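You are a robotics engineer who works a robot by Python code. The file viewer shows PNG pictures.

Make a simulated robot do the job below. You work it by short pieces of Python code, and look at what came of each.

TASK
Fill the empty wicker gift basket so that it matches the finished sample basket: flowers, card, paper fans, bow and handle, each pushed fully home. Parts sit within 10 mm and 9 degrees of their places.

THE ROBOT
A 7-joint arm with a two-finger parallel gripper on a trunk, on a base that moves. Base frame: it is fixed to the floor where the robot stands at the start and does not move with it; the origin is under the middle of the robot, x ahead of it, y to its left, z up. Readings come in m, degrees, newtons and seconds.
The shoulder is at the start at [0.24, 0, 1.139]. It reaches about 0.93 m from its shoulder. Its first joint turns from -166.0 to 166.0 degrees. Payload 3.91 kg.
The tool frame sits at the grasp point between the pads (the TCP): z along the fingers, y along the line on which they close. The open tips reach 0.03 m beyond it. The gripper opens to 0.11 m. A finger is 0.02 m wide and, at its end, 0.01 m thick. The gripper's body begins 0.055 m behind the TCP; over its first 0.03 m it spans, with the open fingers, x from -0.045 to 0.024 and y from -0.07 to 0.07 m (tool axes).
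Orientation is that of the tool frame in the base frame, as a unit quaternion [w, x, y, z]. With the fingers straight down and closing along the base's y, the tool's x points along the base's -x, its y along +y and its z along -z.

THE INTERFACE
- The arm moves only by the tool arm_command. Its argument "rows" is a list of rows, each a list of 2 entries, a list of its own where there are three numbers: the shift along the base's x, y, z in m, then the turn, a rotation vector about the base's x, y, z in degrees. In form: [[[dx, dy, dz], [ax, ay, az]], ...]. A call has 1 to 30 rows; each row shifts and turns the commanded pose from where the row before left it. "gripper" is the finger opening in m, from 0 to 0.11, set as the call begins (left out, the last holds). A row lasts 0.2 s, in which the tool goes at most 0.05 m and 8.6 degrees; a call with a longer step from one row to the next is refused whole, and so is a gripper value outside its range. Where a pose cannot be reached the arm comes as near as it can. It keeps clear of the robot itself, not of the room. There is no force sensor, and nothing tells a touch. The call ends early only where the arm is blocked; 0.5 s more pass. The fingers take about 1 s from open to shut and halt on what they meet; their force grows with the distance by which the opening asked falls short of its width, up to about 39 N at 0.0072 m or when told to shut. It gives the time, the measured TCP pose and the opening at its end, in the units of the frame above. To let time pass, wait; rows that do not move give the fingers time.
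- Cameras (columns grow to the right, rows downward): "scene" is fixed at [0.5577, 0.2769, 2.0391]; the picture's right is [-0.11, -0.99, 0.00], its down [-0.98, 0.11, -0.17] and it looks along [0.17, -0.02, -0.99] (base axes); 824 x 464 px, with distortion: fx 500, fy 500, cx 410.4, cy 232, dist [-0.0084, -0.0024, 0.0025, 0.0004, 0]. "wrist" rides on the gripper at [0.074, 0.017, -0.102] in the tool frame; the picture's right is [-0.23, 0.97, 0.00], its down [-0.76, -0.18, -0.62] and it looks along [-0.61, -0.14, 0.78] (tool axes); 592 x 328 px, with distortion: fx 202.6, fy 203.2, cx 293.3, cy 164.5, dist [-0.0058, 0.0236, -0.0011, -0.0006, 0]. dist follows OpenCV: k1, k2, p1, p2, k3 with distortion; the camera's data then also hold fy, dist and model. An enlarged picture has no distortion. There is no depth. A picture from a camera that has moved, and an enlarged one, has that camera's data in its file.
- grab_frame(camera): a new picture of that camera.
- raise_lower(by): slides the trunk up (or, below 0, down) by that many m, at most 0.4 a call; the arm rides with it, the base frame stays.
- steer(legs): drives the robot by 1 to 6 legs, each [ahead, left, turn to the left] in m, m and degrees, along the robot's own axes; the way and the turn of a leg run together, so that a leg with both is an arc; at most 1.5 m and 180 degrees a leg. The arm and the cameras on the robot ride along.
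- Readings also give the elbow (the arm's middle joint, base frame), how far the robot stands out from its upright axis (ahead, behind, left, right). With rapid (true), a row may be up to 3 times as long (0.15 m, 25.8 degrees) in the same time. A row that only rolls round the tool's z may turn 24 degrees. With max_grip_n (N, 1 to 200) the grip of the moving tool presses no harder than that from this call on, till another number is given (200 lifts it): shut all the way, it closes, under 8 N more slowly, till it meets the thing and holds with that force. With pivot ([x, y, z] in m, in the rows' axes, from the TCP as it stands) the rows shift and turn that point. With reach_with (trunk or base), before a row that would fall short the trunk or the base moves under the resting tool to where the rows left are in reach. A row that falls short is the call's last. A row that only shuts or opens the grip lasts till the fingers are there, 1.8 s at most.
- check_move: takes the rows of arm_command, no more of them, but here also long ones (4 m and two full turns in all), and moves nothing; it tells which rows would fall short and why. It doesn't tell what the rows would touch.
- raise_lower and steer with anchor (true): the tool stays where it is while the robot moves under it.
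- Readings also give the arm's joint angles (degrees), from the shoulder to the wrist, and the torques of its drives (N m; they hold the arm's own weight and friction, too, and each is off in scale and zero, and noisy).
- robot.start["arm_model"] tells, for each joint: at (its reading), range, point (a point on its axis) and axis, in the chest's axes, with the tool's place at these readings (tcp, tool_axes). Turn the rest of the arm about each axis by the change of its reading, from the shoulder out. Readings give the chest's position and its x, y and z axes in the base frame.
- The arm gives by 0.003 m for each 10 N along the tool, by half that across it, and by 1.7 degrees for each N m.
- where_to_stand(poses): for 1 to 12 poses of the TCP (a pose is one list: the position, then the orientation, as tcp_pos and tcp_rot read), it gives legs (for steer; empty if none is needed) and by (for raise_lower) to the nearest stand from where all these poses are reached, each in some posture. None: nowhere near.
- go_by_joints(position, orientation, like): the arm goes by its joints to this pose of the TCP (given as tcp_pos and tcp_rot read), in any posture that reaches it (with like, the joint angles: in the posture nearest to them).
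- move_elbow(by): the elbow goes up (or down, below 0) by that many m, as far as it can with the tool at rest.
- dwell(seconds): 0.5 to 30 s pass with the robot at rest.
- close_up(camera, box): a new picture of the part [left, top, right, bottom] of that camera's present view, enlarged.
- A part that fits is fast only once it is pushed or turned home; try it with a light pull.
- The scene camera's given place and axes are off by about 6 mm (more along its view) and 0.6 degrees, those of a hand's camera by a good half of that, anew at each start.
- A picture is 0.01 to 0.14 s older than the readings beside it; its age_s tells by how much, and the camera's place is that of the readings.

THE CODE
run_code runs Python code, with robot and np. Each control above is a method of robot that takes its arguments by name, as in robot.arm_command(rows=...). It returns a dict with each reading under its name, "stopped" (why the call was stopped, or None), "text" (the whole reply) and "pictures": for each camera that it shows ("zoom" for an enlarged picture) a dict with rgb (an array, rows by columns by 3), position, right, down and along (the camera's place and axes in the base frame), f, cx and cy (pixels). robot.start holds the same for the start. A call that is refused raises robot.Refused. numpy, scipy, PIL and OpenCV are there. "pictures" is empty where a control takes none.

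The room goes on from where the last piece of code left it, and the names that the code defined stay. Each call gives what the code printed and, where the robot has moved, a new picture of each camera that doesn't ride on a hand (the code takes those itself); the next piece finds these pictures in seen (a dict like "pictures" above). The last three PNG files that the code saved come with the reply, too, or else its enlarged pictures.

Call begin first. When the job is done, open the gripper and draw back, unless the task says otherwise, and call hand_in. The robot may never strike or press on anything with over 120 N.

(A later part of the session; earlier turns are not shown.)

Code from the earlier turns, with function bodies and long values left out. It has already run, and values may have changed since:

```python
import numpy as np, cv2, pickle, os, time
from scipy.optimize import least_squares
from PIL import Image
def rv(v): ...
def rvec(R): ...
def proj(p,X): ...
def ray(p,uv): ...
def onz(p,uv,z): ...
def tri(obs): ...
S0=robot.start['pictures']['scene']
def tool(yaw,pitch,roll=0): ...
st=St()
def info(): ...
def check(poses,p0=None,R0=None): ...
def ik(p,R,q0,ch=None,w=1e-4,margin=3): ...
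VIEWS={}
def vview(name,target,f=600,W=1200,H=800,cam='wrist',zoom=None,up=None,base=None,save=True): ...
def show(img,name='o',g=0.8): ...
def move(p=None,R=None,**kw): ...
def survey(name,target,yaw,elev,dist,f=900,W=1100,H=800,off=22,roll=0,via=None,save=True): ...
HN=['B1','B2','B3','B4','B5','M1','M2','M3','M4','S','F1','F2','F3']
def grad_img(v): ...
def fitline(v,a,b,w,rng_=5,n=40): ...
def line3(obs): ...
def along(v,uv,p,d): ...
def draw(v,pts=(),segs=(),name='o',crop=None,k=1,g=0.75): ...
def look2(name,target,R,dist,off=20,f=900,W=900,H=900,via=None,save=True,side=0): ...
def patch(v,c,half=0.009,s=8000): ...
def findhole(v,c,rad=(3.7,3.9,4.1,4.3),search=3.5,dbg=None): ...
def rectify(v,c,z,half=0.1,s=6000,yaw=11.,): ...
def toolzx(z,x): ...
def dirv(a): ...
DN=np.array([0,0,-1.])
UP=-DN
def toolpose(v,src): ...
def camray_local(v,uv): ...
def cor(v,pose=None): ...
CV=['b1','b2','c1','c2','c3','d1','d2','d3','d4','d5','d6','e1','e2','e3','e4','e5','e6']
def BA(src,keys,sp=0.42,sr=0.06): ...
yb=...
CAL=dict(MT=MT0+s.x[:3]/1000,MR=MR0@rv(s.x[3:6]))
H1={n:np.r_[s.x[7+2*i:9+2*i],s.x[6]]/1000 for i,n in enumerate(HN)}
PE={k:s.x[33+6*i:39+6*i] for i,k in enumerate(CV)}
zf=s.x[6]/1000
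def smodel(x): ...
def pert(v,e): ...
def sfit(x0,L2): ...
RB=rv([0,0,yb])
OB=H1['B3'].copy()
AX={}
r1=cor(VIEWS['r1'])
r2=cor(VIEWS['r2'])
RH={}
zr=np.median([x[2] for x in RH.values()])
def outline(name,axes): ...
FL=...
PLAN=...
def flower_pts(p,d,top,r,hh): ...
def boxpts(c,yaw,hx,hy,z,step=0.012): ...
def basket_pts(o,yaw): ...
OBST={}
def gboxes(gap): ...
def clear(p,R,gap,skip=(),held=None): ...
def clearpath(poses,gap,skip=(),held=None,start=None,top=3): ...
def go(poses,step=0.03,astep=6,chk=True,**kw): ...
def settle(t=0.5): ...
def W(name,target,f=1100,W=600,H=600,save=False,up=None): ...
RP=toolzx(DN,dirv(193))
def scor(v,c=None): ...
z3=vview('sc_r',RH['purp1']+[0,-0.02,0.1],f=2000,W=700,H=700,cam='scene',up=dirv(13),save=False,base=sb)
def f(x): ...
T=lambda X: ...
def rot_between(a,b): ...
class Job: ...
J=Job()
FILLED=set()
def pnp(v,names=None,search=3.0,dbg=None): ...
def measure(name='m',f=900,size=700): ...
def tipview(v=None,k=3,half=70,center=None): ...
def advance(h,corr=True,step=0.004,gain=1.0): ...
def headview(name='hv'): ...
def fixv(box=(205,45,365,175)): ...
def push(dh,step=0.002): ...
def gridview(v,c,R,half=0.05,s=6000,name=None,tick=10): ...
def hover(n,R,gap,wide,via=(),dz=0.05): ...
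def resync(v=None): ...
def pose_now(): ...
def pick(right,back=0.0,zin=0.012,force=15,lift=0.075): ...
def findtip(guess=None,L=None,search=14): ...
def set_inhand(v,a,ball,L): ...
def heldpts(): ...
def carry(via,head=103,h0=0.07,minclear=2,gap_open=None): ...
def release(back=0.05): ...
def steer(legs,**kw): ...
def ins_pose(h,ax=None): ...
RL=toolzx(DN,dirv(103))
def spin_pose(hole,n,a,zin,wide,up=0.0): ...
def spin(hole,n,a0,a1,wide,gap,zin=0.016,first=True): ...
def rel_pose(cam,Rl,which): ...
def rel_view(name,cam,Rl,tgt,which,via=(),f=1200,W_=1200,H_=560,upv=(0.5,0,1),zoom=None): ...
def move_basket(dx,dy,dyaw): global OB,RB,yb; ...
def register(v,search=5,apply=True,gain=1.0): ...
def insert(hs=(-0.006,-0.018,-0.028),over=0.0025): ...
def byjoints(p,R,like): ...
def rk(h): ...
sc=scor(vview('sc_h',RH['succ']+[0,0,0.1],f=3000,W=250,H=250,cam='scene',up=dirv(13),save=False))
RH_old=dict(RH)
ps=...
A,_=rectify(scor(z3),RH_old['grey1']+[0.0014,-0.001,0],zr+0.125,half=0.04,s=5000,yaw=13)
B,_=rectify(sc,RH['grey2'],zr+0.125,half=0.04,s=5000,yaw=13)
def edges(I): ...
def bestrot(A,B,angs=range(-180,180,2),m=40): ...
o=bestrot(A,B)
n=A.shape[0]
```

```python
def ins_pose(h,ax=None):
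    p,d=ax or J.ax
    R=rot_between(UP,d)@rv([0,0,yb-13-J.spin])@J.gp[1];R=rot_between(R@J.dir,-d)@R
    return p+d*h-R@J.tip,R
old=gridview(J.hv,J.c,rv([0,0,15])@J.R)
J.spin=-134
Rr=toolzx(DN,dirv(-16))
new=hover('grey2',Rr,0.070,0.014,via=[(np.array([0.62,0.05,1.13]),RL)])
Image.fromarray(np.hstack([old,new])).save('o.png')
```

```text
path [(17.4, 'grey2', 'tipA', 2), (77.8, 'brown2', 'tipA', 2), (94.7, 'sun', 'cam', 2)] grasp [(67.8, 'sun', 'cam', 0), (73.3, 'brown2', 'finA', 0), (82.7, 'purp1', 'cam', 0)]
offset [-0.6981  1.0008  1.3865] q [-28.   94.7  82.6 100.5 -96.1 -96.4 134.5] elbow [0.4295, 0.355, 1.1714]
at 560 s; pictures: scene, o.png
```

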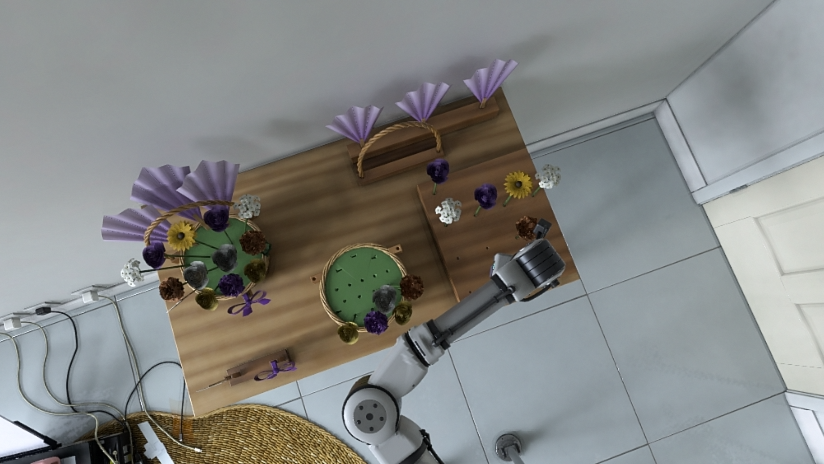

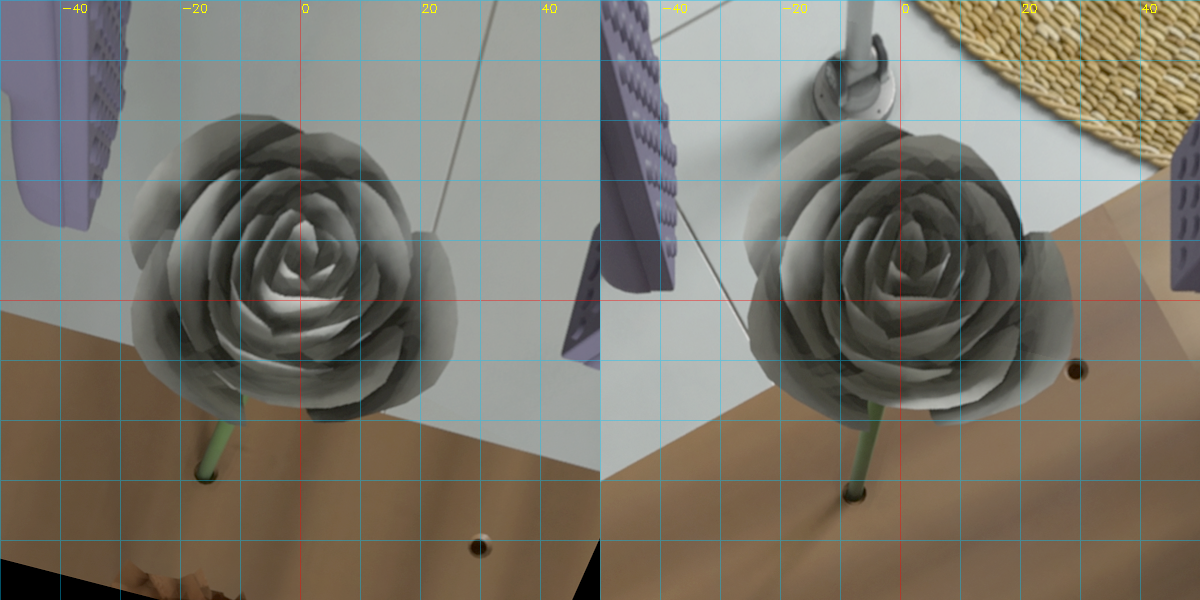

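```python
J.lean=np.zeros(3)
pick(1.3,2.5,zin=0.007,force=20);findtip()
```

```text
at grasp err [ 0.212  -0.7941 -0.7238]
gap 0.0546 0.0541 moved [-0.0513 -0.0597  0.0973]
gap 0.0541
head [2.1 1.3 0. ] tip [-14.8  -4.6 177.3] tilt [-5.4 -1.9]
score 0.95 1.17 width 21.8/18.1
at 570 s; pictures: scene, pk.png, tip.png
```

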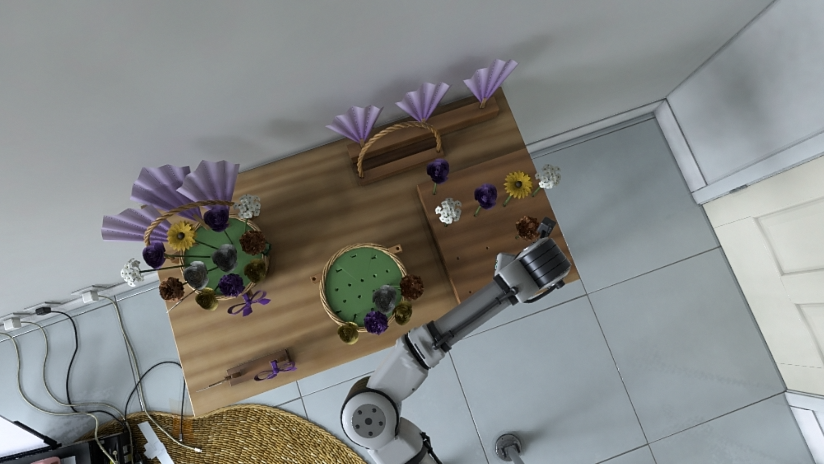

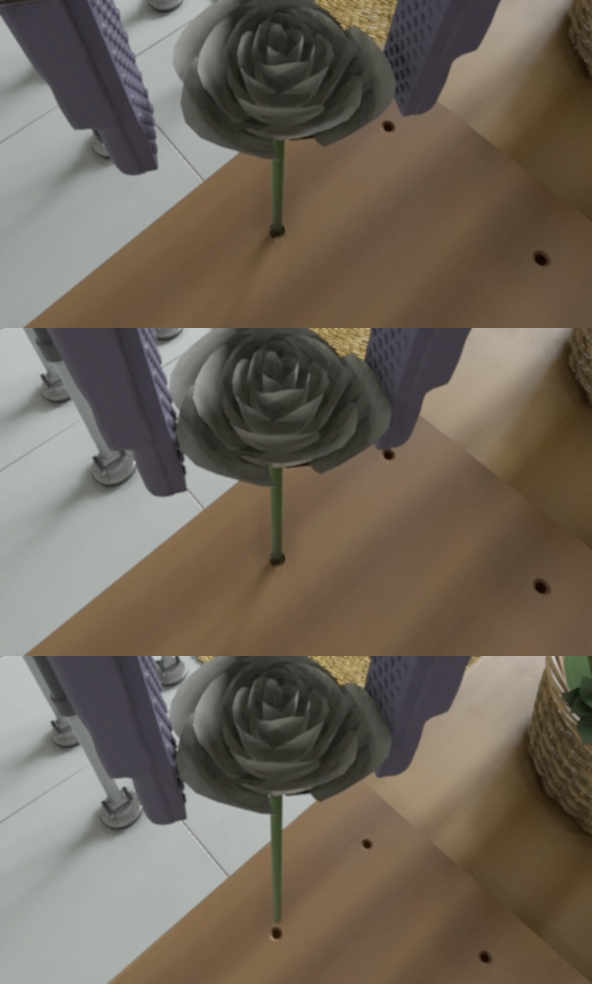

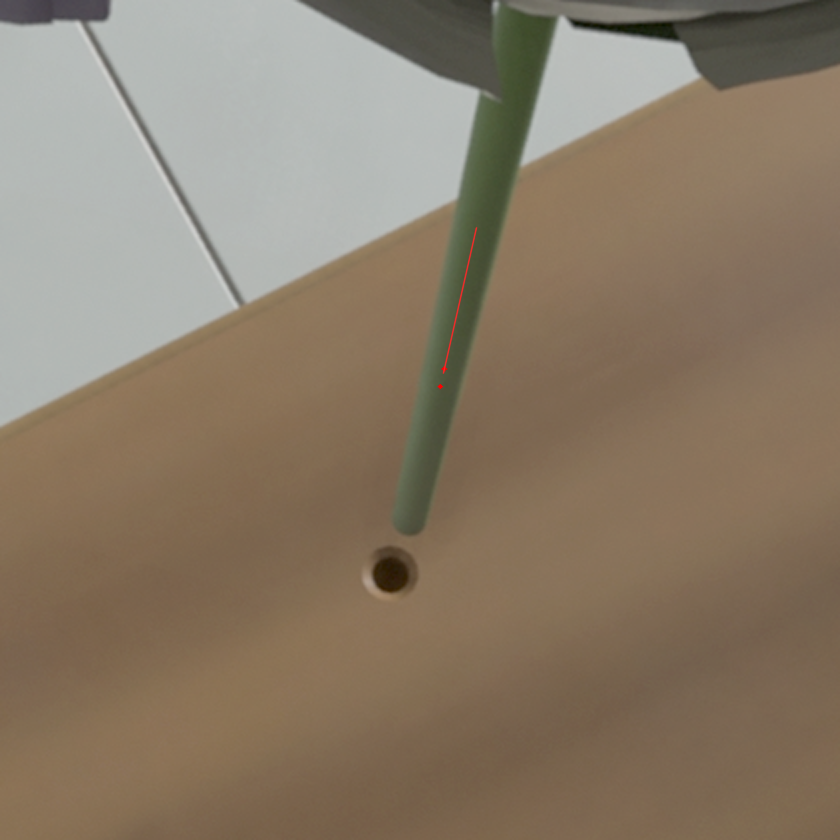

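```python
src=open('lib10.py').read().replace("S=np.clip((np.minimum(I[...,1]-I[...,0],I[...,1]-I[...,2])/(I[...,1]+8)-0.02)/0.14,0,1)","S=np.clip(((I[...,1]-I[...,0])/(I[...,1]+8)+0.04)/0.10,0,1)")
open('lib10.py','w').write(src);exec(src);findtip()
```

```text
head [2.1 1.2 0. ] tip [  3.8  -0.2 178.2] tilt [ 0.5 -0.4]
score 1.50 1.14 width 19.0/18.1
at 570 s; pictures: tip.png
```

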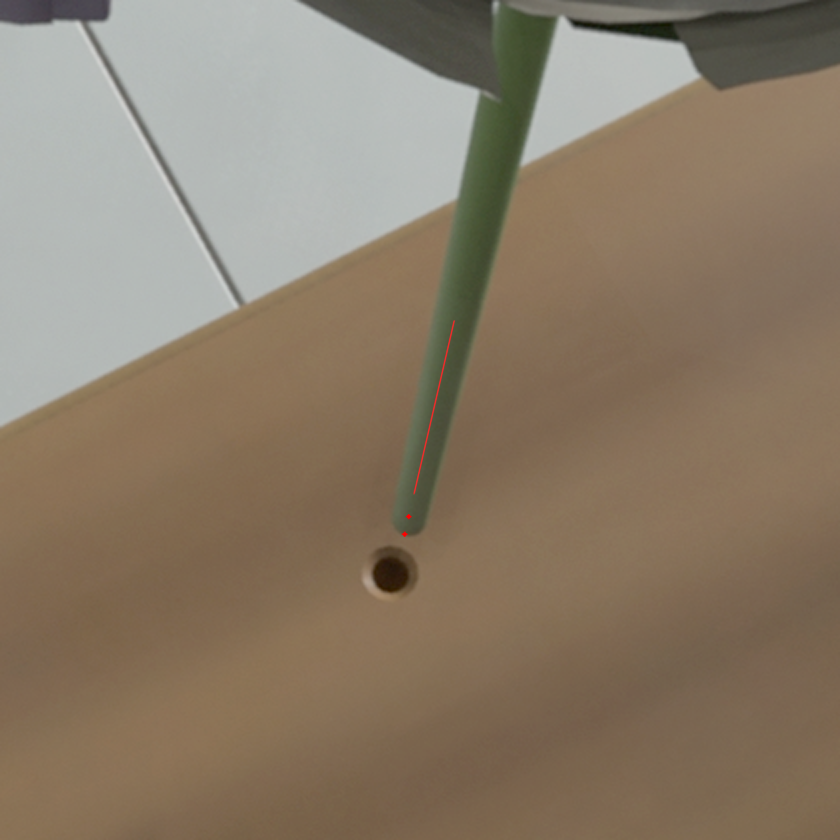

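```python
lib13=r'''
def slowgo(ps,step=0.014,astep=4):
    c=check(ps)
    if 'every row' not in c: raise RuntimeError(c)
    for p in ps:
        go([p],step=step,astep=astep,chk=False)
        if abs(st.gap-J.held_gap)>0.0015: raise RuntimeError('grip changed %s -> %s'%(J.held_gap,st.gap))
def carry(via,h0=0.07,minclear=2,gap_open=None):
    J.hole=PLAN[J.name];J.ax=AX[J.hole]
    ps=list(via)+[ins_pose(h0),ins_pose(0.025)]
    cl=clearpath(ps,J.held_gap,held=heldpts())
    J.open=gap_open or J.held_gap+0.016
    ci=clearpath([ins_pose(-0.034)],J.open,start=ps[-1],held=heldpts(),skip=['h:basket'])
    print('path',cl,'\ninsert',ci)
    assert cl[0][0]>minclear and ci[0][0]>0.5
    slowgo(ps);settle();print('q',st.q,'elbow',st.r['elbow'])
    measure();st.cp=J.m['p'].copy();st.cR=J.m['R'].copy()
    ims=[tipview()]
    for h in (0.014,0.006):
        advance(h,gain=0.85);measure();ims.append(tipview())
    im=np.hstack(ims);f=(255*(fixv()/255.)**.7).astype('u1')
    Image.fromarray(np.vstack([im,np.pad(f,((0,0),(0,im.shape[1]-f.shape[1]),(0,0)))])).save('o.png')
'''
open('lib13.py','w').write(lib13);exec(lib13)
R118=toolzx(DN,dirv(118))
carry([(st.cp+[0,0,0.005],R118),(np.array([0.70,0.19,1.135]),R118),(np.array([0.685,0.385,1.135]),R118)],h0=0.07,gap_open=0.074)
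```

```text
path [(23.1, 'basket', 'held', 4), (26.8, 'rack', 'held', 0), (27.2, 'p_M4', 'held', 2)] 
insert [(8.4, 'p_M3', 'held', 0), (18.9, 'p_F2', 'tipB', 0), (22.0, 'p_F1', 'tipB', 0)]
OFF by [ 0.1 -1.9 -3.6] [-0.04  0.09 -0.04]
q [-74.7  95.   76.7 106.6 -96.9 -85.9  40. ] elbow [0.187, 0.5122, 1.1871]
holes 7 res 0.03 shift [-0.1 -0.5  0.5] | h 22.4 lat(tool) [-2.2 -1.8] ang 0.16 | lag -2.6 gap 53.9
holes 5 res 0.05 shift [ 0.1 -0.4 -0.1] | h 13.7 lat(tool) [ 0.9 -1.3] ang 0.16 | lag -0.3 gap 53.9
OFF by [-2.   3.6 -0.8] [-0.17 -0.17 -0.12]
holes 6 res 0.03 shift [-0.1 -0.8  0.2] | h 7.1 lat(tool) [0.9 0.7] ang 0.35 | lag 0.9 gap 53.9
at 591 s; pictures: scene, o.png
```

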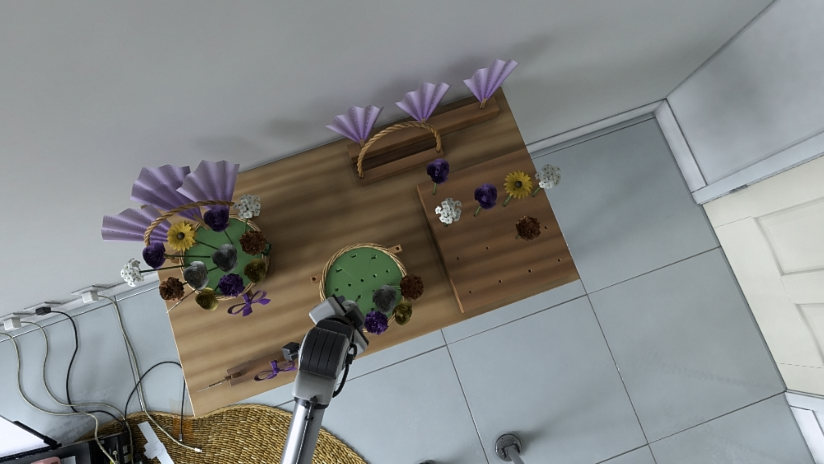

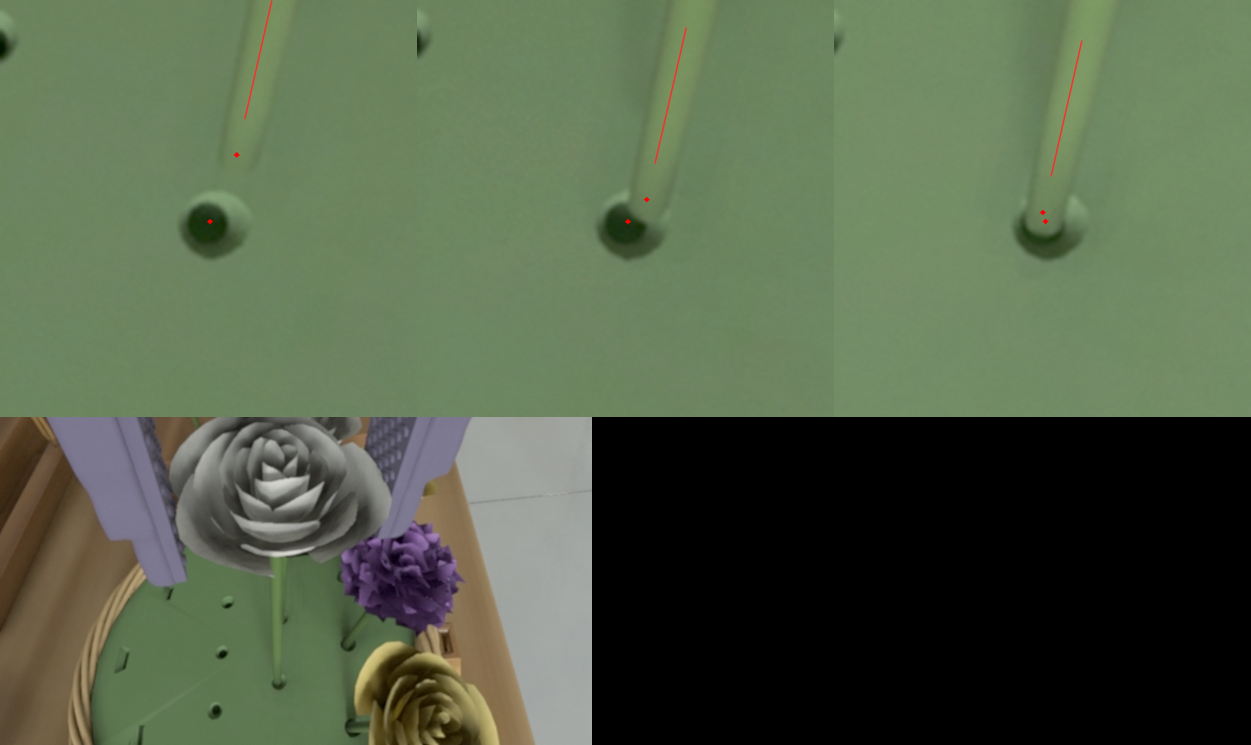

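```python
insert();os.replace('o.png','ins.png')
assert J.m['h']<-0.031
release()
Ss=scor(S0);c2v=cor(VIEWS['c2']);c3v=cor(VIEWS['c3'])
print('handle L foot',tri([(r1,(251,357)),(c2v,(647,185)),(c3v,(457,74))]))
print('handle R foot',tri([(r1,(543,347)),(r2,(335,358)),(c2v,(961,181))]))
print('handle top',tri([(r1,(352,18)),(Ss,(403,124.5))]))
print('fan1 slot',tri([(r1,(305,290)),(c2v,(681,105))]))
print('fan2 slot',tri([(r1,(517,284)),(r2,(267,291))]))
print('fan3 slot',tri([(r1,(712,277)),(r2,(479,263))]))
print('fan2 stick top',tri([(r1,(514,218)),(r2,(264,213))]))
print('fan3 left corner',tri([(r1,(632,50)),(r2,(397,23)),(Ss,(463,81))]))
```

```text
holes 5 res 0.02 shift [-0.8 -0.  -0. ] | h -6.4 lat(tool) [-1.7  0.5] ang 0.38 | lag 0.5 gap 53.9
holes 5 res 0.06 shift [-0.1 -0.5  0.5] | h -17.8 lat(tool) [0.5 0.4] ang 0.41 | lag 0.6 gap 53.9
holes 5 res 0.04 shift [-0.1 -0.2  0.3] | h -28.0 lat(tool) [0.2 0.1] ang 0.14 | lag 0.7 gap 53.9
holes 5 res 0.03 shift [-0.6  0.2  0.1] | h -33.7 lat(tool) [-0.1  0. ] ang 0.09 | lag 2.3 gap 53.9
handle L foot (array([0.9336, 0.3644, 0.8079]), array([1.0553, 0.5425, 0.7667]))
handle R foot (array([0.98  , 0.1637, 0.8069]), array([0.5283, 1.4858, 0.9714]))
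handle top (array([0.9657, 0.2585, 1.0349]), array([8.7873, 8.7873]))
fan1 slot (array([1.0017, 0.3507, 0.8323]), array([0.2924, 0.2924]))
fan2 slot (array([1.0406, 0.1959, 0.8302]), array([0.5346, 0.5346]))
fan3 slot (array([1.0752, 0.039 , 0.8313]), array([0.907, 0.907]))
fan2 stick top (array([1.0414, 0.1949, 0.8855]), array([0.1318, 0.1318]))
fan3 left corner (array([1.0678, 0.1069, 1.0071]), array([1.2655, 1.183 , 0.228 ]))
at 601 s; pictures: scene, ins.png, rel.png
```

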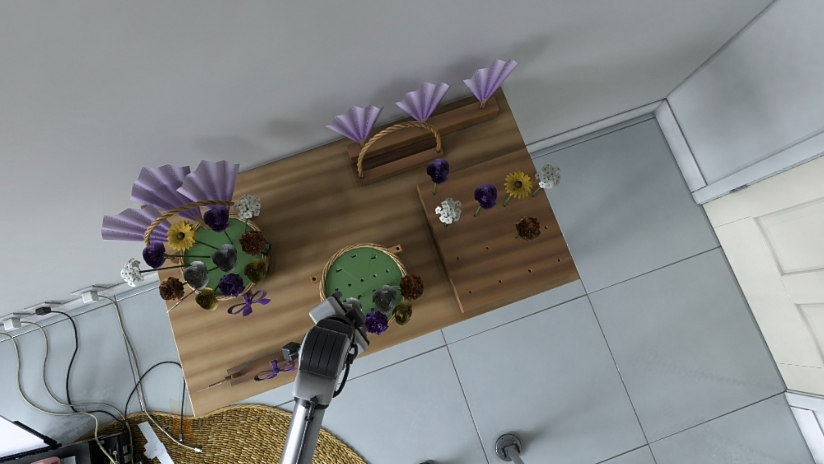

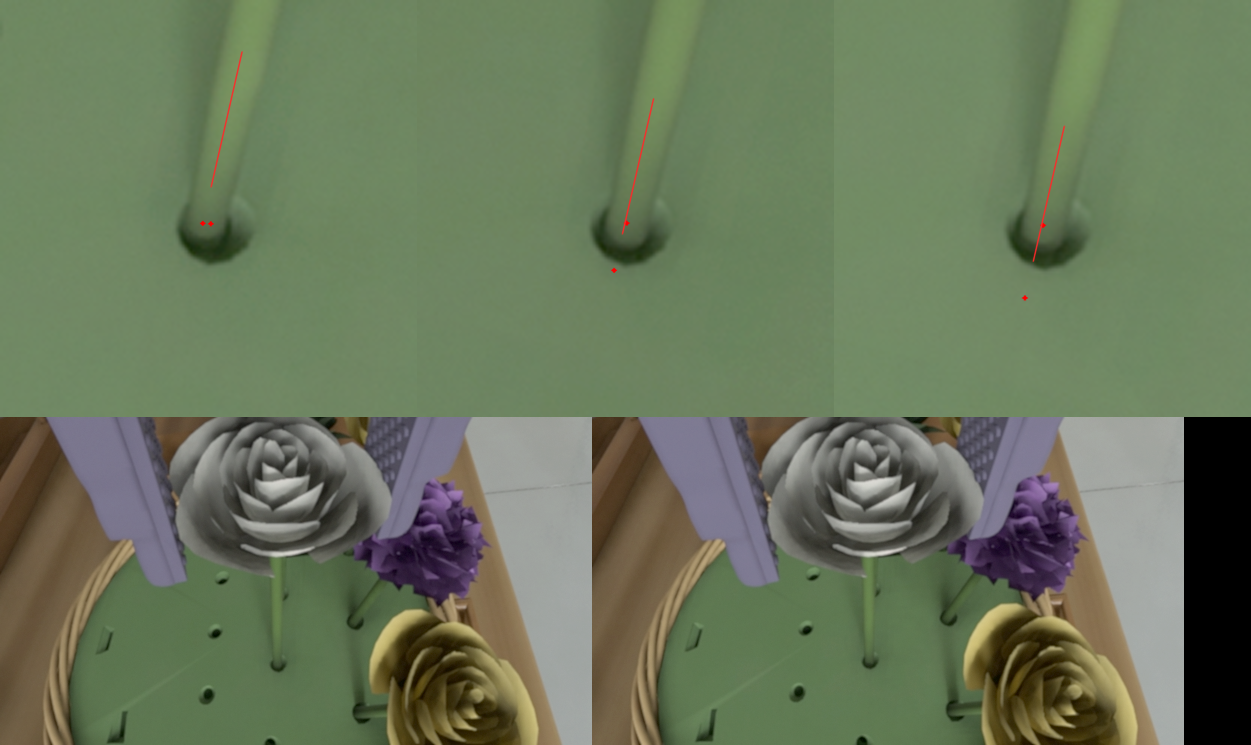

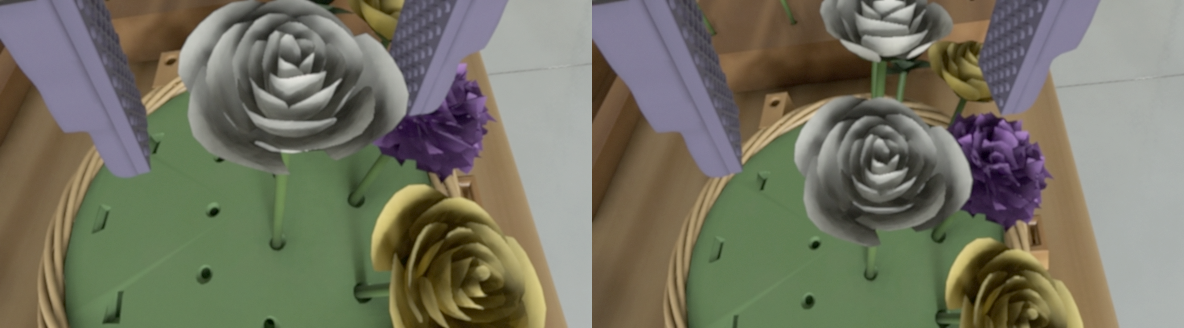

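```python
hl,hr=np.array([0.9336,0.3644,0.8075]),np.array([0.98,0.1637,0.8075])
def arch(a,b,H,r=0.005):
    c=(a+b)/2;return np.array([np.r_[c+(a-c)*np.cos(t)*(1+0.12*np.sin(t)**2)+[0,0,H*np.sin(t)],r+0.004] for t in np.linspace(0,np.pi,70)])
OBST['handle']=arch(hl,hr,0.228)
FS=[np.array([1.0017,0.3507,0.831]),np.array([1.0406,0.1959,0.831]),np.array([1.0752,0.039,0.831])]
def fanpts(o,d,l): return np.array([np.r_[o+d*s,0.005] for s in np.arange(0,0.04,0.006)]+[np.r_[o+d*0.02+(d*np.cos(t)+l*np.sin(t))*s,0.004+0.045*s] for t in np.radians(np.linspace(-23,23,9)) for s in np.arange(0.02,0.191,0.012)])
for i in range(3): OBST['fan%d'%i]=fanpts(FS[i],UP,dirv(103))
OB0=pickle.load(open('cal.pk','rb'))['H1']['B3'];YB0=13.013
CVv={k:pert(VIEWS[k],PE[k]) for k in CV}
def bpt(u,v,z=0): return OB0+rv([0,0,YB0])@np.array([u,v,z])/1000
def bgrid(v,u,vv,z,half=14,s=12):
    im,P=rectify(v,bpt(u,vv,z),zf+z/1000,half=half/1000,s=s*1000,yaw=YB0);im=(255*(np.clip(im*1.4,0,255)/255.)**.7).astype('u1');o=im.copy();n=im.shape[0]
    for i in range(-half//5*5,half+1,5):
        x=int(round((n-1)/2+i*s));col=(255,0,0) if i==0 else (0,200,255);cv2.line(o,(x,0),(x,n),col,1);cv2.line(o,(0,x),(n,x),col,1)
    return cv2.addWeighted(im,.7,o,.3,0)
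rows=[np.hstack([bgrid(CVv[k],u,vv,0) for u,vv in ((40,42),(60,0),(40,-42),(-48,75))]) for k in ('d2','e3','d6')]
Image.fromarray(np.vstack(rows)).save('o.png')
B0=lambda X:(rv([0,0,-YB0])@(X-OB0)*1000)
for nm,obs in dict(lugL=[('c1',(229,246)),('c2',(280,308)),('c3',(209,357)),('d6',(202,316)),('b1',(234,289))],lugR=[('c1',(807,226)),('c2',(772,298)),('c3',(691,232)),('d2',(701,260)),('d4',(724,299)),('d6',(760,237)),('e5',(649,279)),('e6',(697,184))],
  sockFL=[('c1',(506,736)),('c2',(500,676)),('b1',(506,779)),('e5',(355,738))],sockFR=[('c1',(568,734)),('c2',(567,675)),('b1',(567,777)),('e5',(422,738))]).items():
    X,res=tri([(CVv[k],uv) for k,uv in obs]);print(nm,B0(X).round(1),res.round(2))
```

```text
lugL [ 41.1 103.3   5.5] [0.24 0.09 0.21 0.27 0.21]
lugR [  40.9 -103.     5.2] [0.54 0.29 0.51 0.31 0.19 0.33 0.15 0.36]
sockFL [-126.9   10.    -2.3] [0.49 0.23 0.27 0.85]
sockFR [-126.9   -9.5   -2.1] [0.64 0.45 0.12 1.05]
at 601 s; pictures: o.png
```

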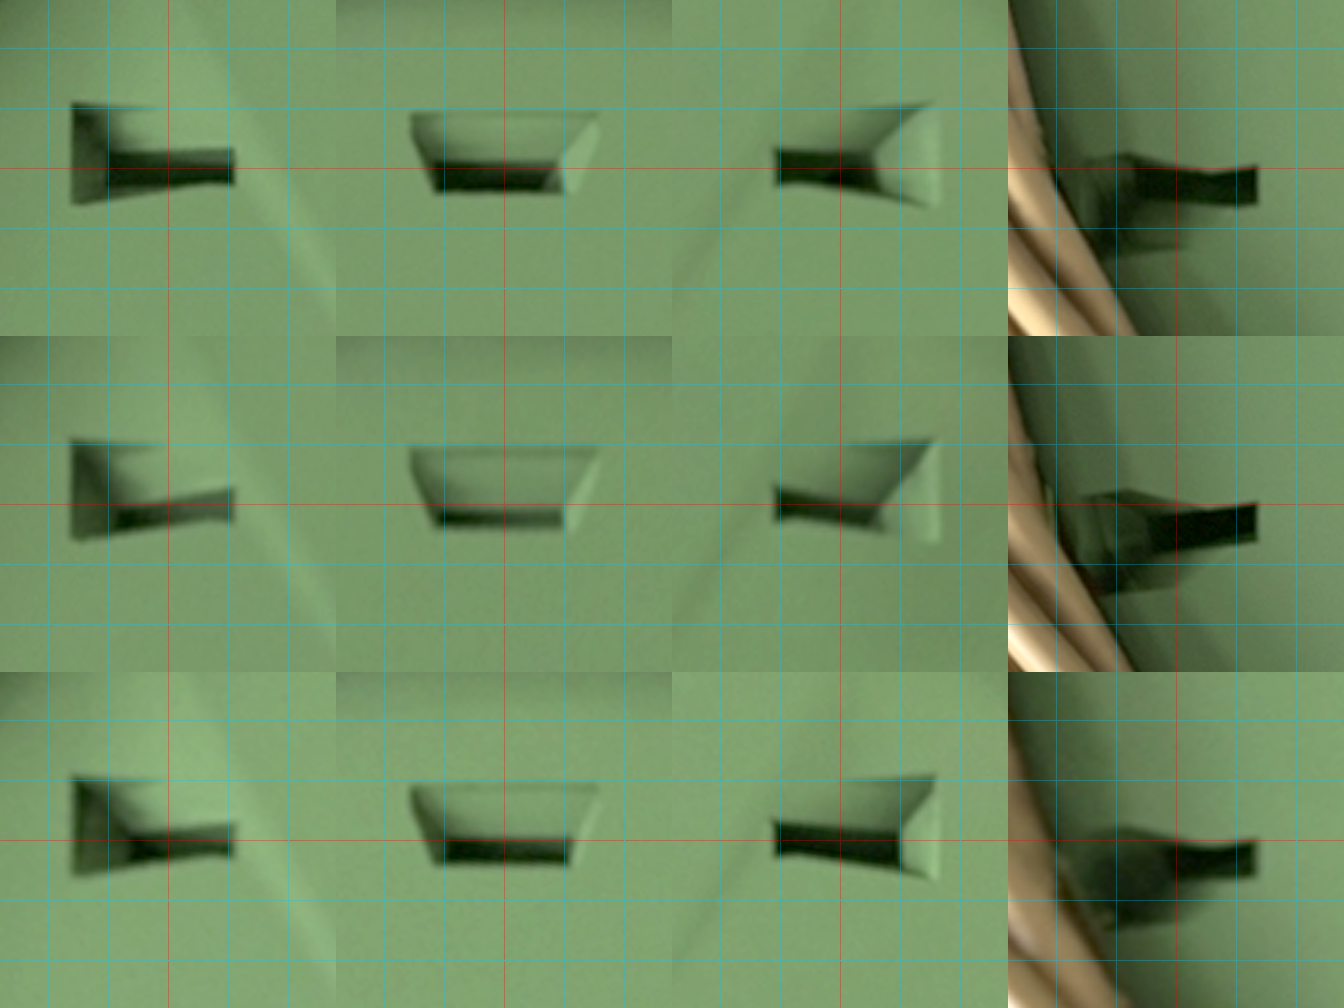

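```python
lib14=r'''
def BP(u,v,z=0): return OB+RB@np.array([u,v,z])/1000
def marks():
    m={n:H1[n] for n in HN if n not in FILLED}
    if 'handle' not in FILLED: m.update(LL=BP(41,103.15,5.3),LR=BP(41,-103.15,5.3))
    return m
def pnp(v,names=None,search=3.0,dbg=None):
    p0,R0=v['tool'];obs=[]
    for n,X in marks().items():
        uv=proj(v,X);H_,W_=v['rgb'].shape[:2]
        if not(15<uv[0]<W_-15 and 15<uv[1]<H_-15): continue
        uv,sc,_=findhole(v,X,search=search,rad=(3.7,3.9,4.1,4.3) if n[0]!='L' else (4.3,4.6,4.9,5.2))
        if sc>(0.56 if n[0]!='L' else 0.5): obs.append((n,R0.T@ray(v,uv),X))
    st.used=[o[0] for o in obs]
    if not obs: return p0,R0,0,0
    D=np.array([o[1] for o in obs]);X=np.array([o[2] for o in obs]);sg=np.array([[0.25 if o[0][0]=='L' else 0.1] for o in obs])
    def f(e):
        p=p0+e[:3]/1000;R=rv(e[3:])@R0;C=p+R@CAL['MT'];Dw=D@R.T;Q=C+Dw*((X[:,2:]-C[2])/Dw[:,2:])
        return np.r_[((Q-X)[:,:2]*1000/sg).ravel(),e[:3]/[0.7,0.7,0.5],e[3:]/0.05]
    s=least_squares(f,np.zeros(6),loss='soft_l1')
    st.pnp_e=s.x
    return p0+s.x[:3]/1000,rv(s.x[3:])@R0,len(obs),float(np.median(abs(s.fun[:-6]))*0.1)
def measure(name='m',f=900,size=700):
    tgt=J.ax[0]*0.6+0.4*(OB+dirv(yb)*0.02)
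    v0=vview(name,tgt,f=f,W=size,H=size,save=False,up=-st.R[:,0])
    v=cor(v0);p,R,n,rs=pnp(v);v=cor(v0,(p,R))
    tip=p+R@J.tip;o,d=J.ax;h=(tip-o)@d;lat=tip-o-d*h
    J.m=dict(p=p,R=R,h=h,lat=lat,v=v,ang=rvec(rot_between(R@J.dir,-d)))
    print('marks %s res %.2f shift %s | h %.1f lat(tool) %s ang %.2f | lag %.1f gap %.1f'%(','.join(st.used),rs,st.pnp_e[:3].round(1) if n else '-',h*1000,(R.T@lat*1000)[:2].round(1),np.linalg.norm(J.m['ang']),(p-st.cp)@d*1000,st.gap*1000))
    return v
'''
open('lib14.py','w').write(lib14);exec(lib14)
for k in ('c1','d4','d6','e6'):
    X=bpt(41,-103.15,5.3);uv,scr,rr=findhole(CVv[k],X,rad=(4.0,4.3,4.6,4.9,5.2));print(k,scr,rr,B0(onz(CVv[k],uv,X[2])))
go([(np.array([0.62,0.30,1.17]),RL)]);steer([[0.11,0,0]])
J.spin=0;J.lean=np.zeros(3)
_=hover('white2',RL,0.074,0.018)
```

```text
c1 0.60666895 5.2 [  41.3101 -103.2234    5.3   ]
d4 0.59884566 5.2 [  41.3057 -103.3484    5.3   ]
d6 0.58732873 5.2 [  41.3233 -102.8487    5.3   ]
e6 0.5788418 5.2 [  40.6811 -103.3264    5.3   ]
t 605.2 tcp [0.7266 0.3208 1.1683] z [ 0.0041  0.0019 -1.    ] x [-0.2235  0.9747  0.0009] gap 0.074 
 q [ -53.5  108.6   73.2   90.8 -109.4 -105.4   45.9] elbow [0.41, 0.4701, 1.2656] base [0.0037, 0.1281, 11.3] chest z 1.1413
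path [(15.6, 'white2', 'tipB', 1), (43.4, 'sun', 'tipA', 1), (71.3, 'purp1', 'tipA', 0)] grasp [(41.3, 'sun', 'finA', 0), (50.9, 'brown2', 'tipB', 0), (86.0, 'purp1', 'cam', 0)]
offset [-1.5217  0.0598 -0.141 ] q [  -0.7  102.4   91.2   65.8 -101.7  -94.    23.1] elbow [0.5916, 0.2187, 1.2168]
at 610 s; pictures: scene, o.png
```

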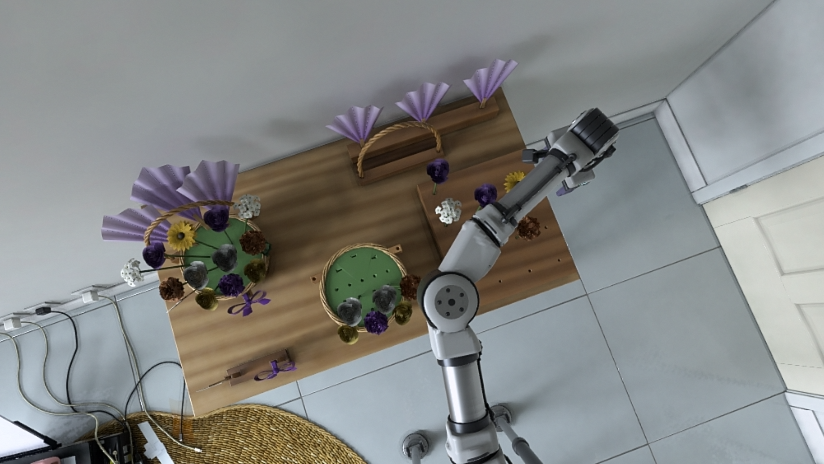

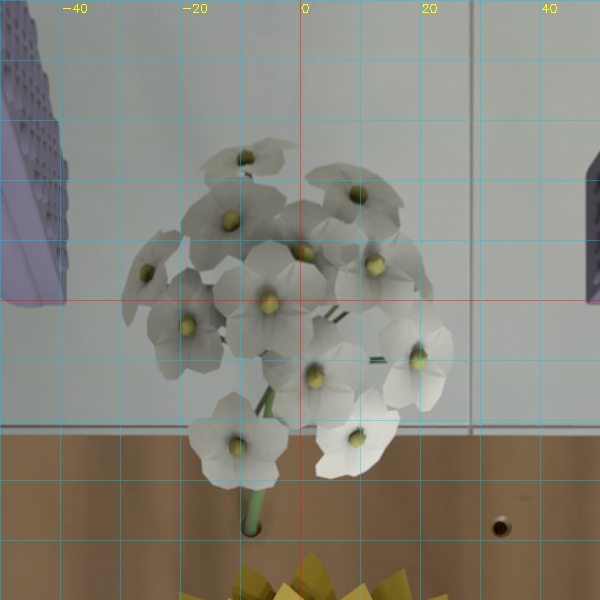

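```python
va=J.hv;ca=J.c.copy()
go([(st.cp+[0,0,0.0],toolzx(DN,dirv(150)))]);settle();vb=W('hv2',ca,f=1000,W=700,H=700,up=-RL[:,0])
go([(st.cp,RL)]);settle()
def yellow(v):
    I=cv2.GaussianBlur(v['rgb'].astype('f4'),(0,0),1.5);m=((I[...,1]-I[...,2])/(I[...,1]+5)>0.28)&(abs(I[...,0]-I[...,1])/(I[...,1]+5)<0.1)
    n,l,s_,c=cv2.connectedComponentsWithStats(m.astype('u1'));c0=proj(v,ca)
    return [c[i] for i in range(1,n) if 40<s_[i,4]<400 and np.linalg.norm(c[i]-c0)<190]
ya,yb_=yellow(va),yellow(vb);FLO=[]
for a in ya:
    cand=sorted([(tri([(va,a),(vb,b)])[1][0],i) for i,b in enumerate(yb_) if abs(np.linalg.norm(tri([(va,a),(vb,b)])[0]-(RH['white2']+[0,0,0.146]))-0.03)<0.005])
    if cand:
        X=tri([(va,a),(vb,yb_[cand[0][1]])])[0];L=X-RH['white2'];print(a.round(0),np.round([c[0] for c in cand],2),'right,up,z',np.round([-L@RL[:,1]*1000,-L@RL[:,0]*1000,L[2]*1000],1));FLO.append(X)
show(np.hstack([draw(va,pts=ya,name=None),draw(vb,pts=yb_,name=None)])[100:600],g=1)
```

```text
[299. 246.] [ 0.54  6.86 19.26] right,up,z [ -9.4  20.7 165.9]
[402. 280.] [0.5 4.4] right,up,z [  8.1  12.5 169.6]
[283. 296.] [ 0.52  4.97  5.53 12.28] right,up,z [-12.1   6.  173.8]
[353. 326.] [0.39] right,up,z [ -1.2  -0.5 176.8]
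[200. 336.] [ 0.61  4.04 13.07] right,up,z [-25.7   5.2 160. ]
[420. 340.] [0.49 5.41] right,up,z [  9.6  -1.4 175. ]
[319. 368.] [0.48 2.33 9.03] right,up,z [ -6.5  -8.1 177.1]
[237. 385.] [ 0.52  4.72  6.84  9.49 15.8 ] right,up,z [-18.8  -7.1 167.3]
[464. 425.] [0.46 7.75] right,up,z [ 18.1 -12.2 166.7]
[364. 438.] [ 0.44 10.61 14.03] right,up,z [  1.3 -16.4 169.9]
[407. 498.] [ 0.44 14.78] right,up,z [ 10.1 -21.5 156.2]
[284. 502.] [ 0.42 10.88 14.95] right,up,z [-10.6 -25.1 163.1]
at 615 s; pictures: scene, o.png
```

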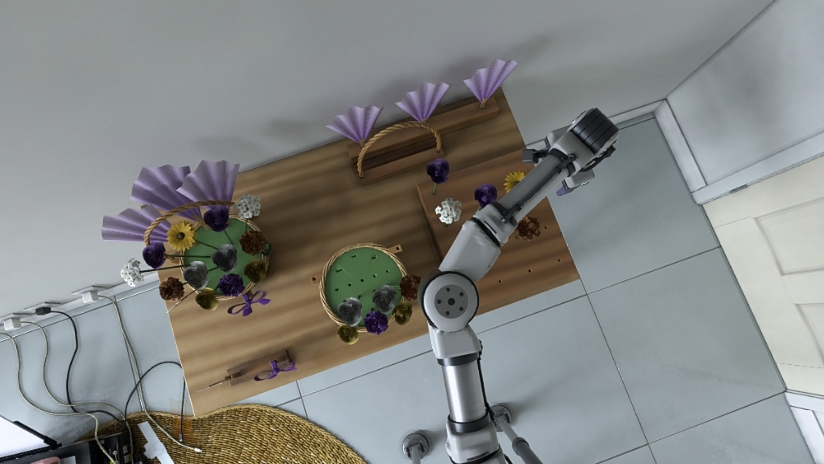

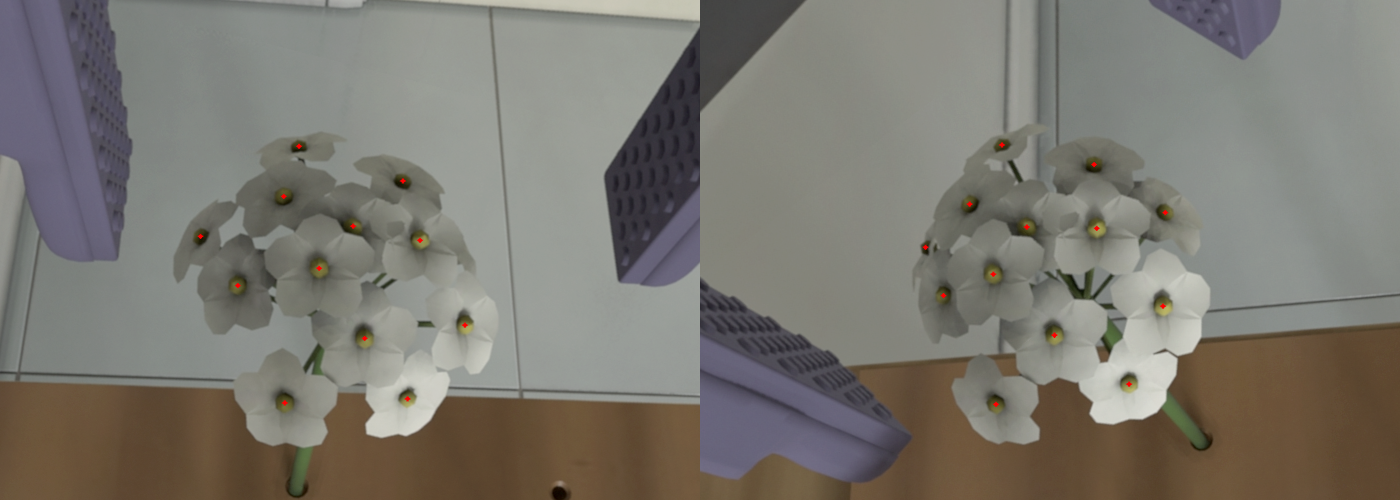

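```python
J.hv=W('hv',ca,f=1000,W=300,H=300,up=-RL[:,0]);J.lean=RL[:,0]*0.002
pick(-2.8,3.0,zin=0.004,force=20);findtip()
```

```text
at grasp err [0.338  0.424  1.2179]
gap 0.0547 0.0538 moved [ 0.0108 -0.0039  0.053 ]
gap 0.0538
head [ 4.7 -1.3  0. ] tip [  2.3  -3.8 213. ] tilt [-0.7 -0.7]
score 1.50 1.05 width 19.5/16.2
at 626 s; pictures: scene, pk.png, tip.png
```

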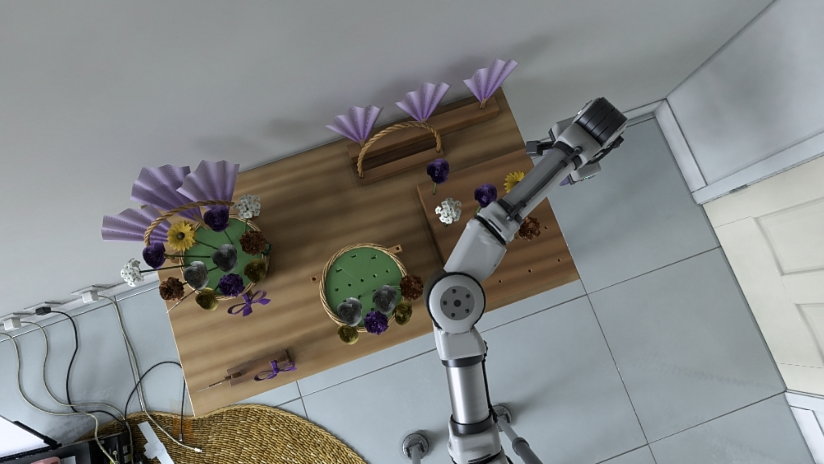

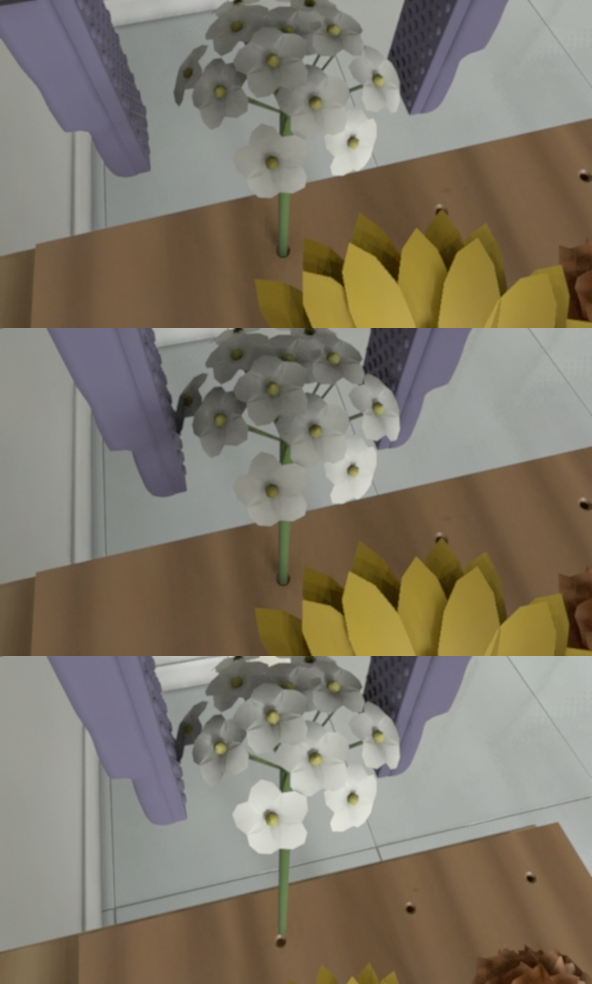

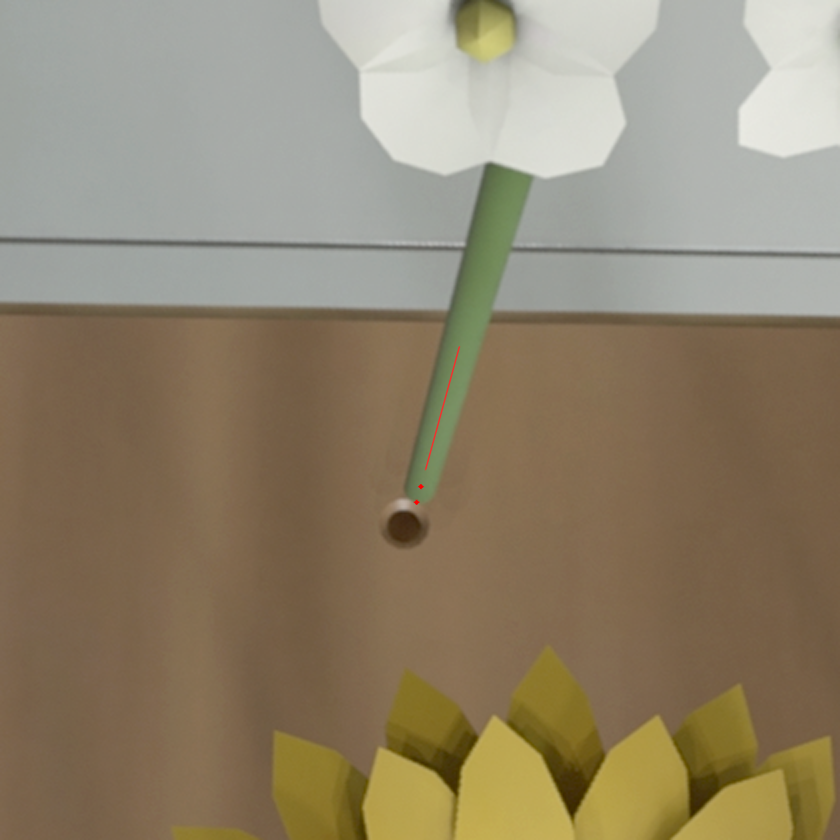

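```python
carry([(np.array([0.80,-0.06,1.10]),RL),(np.array([0.67,-0.07,1.11]),RL),(np.array([0.65,0.06,1.12]),RL),(np.array([0.69,0.17,1.14]),RL)],h0=0.06,gap_open=0.076)
```

```text
path [(19.9, 'basket', 'held', 5), (30.2, 'p_M4', 'held', 5), (30.6, 'rack', 'held', 0)] 
insert [(6.9, 'p_M4', 'tipB', 0), (39.0, 'p_S', 'held', 0), (48.1, 'p_M3', 'held', 0)]
OFF by [-3.2  1.2  2.2] [ 0.16  0.02 -0.02]
q [ -38.9  110.8   86.5  103.3 -100.6 -110.3   24.9] elbow [0.4825, 0.4126, 1.2696]
marks B3,B4,B5,LR res 0.04 shift [ 0.2 -0.6  0.2] | h 25.6 lat(tool) [ 0.1 -1.2] ang 0.33 | lag 0.6 gap 53.8
marks B3,B4,LR res 0.01 shift [ 0.1 -0.4  0. ] | h 14.7 lat(tool) [0.9 1. ] ang 0.24 | lag 0.7 gap 53.8
marks B3,B4,LR res 0.05 shift [-0.3 -0.6  0.3] | h 4.8 lat(tool) [-1.2  0.3] ang 0.24 | lag -0.5 gap 53.8
at 641 s; pictures: scene, o.png
```

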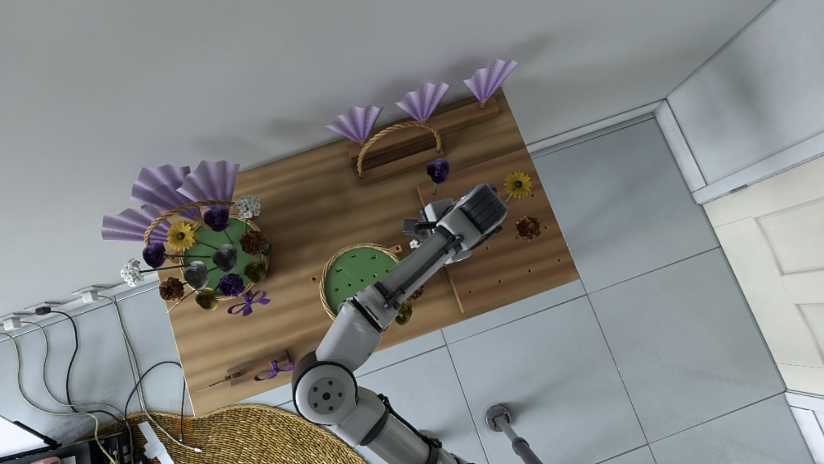

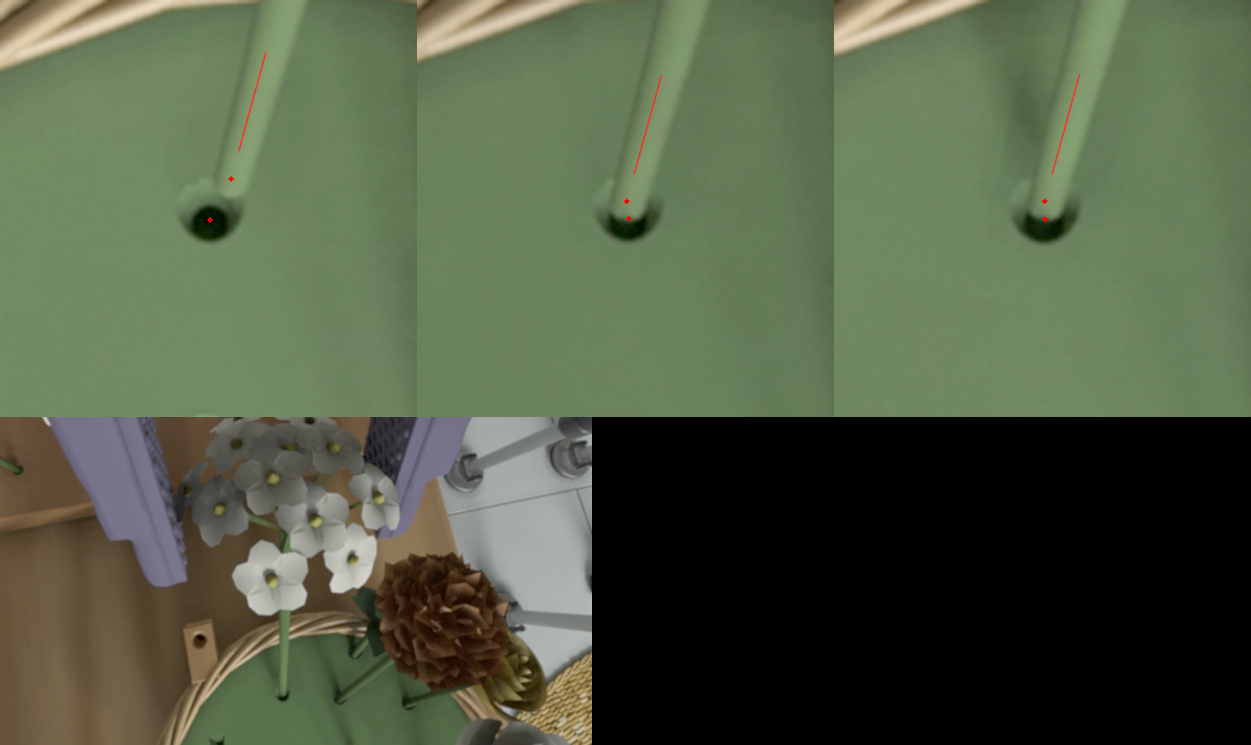

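```python
insert();os.replace('o.png','ins.png')
assert J.m['h']<-0.031
release(0.055)
J.spin=0;J.lean=np.array([0.0068,-0.0033,0])*0.19
_=hover('purp1',R118,0.070,0.016,via=[(st.cp+[0,0,0.02],toolzx([0,0.15,-1],dirv(108)))])
```

```text
marks B3,B4,LR res 0.01 shift [-0.1 -0.4  0.1] | h -5.6 lat(tool) [-0.5  0.1] ang 0.33 | lag -0.0 gap 53.8
marks B3,B4,LR res 0.01 shift [-0.7 -0.   0.1] | h -17.5 lat(tool) [1.  0.4] ang 0.25 | lag 0.4 gap 53.8
marks B3,B4,LR res 0.02 shift [ 0.2 -0.5  0. ] | h -28.1 lat(tool) [-0.4 -0.2] ang 0.13 | lag 0.3 gap 53.8
marks B3,B4,LR res 0.01 shift [-0.3 -1.3  0. ] | h -33.0 lat(tool) [-0.3 -0.3] ang 0.15 | lag 2.6 gap 53.8
path [(16.2, 'purp1', 'tipB', 2), (25.6, 'p_B5', 'tipB', 0), (34.7, 'sun', 'tipB', 2)] grasp [(30.5, 'sun', 'finB', 0), (36.3, 'white1', 'tipA', 0), (37.1, 'purp2', 'finA', 0)]
offset [ 2.071   1.4983 -1.2178] q [ -23.8  102.7   85.6   84.8 -102.4  -95.5   11.2] elbow [0.5461, 0.3501, 1.2237]
at 655 s; pictures: scene, ins.png, rel.png, o.png
```

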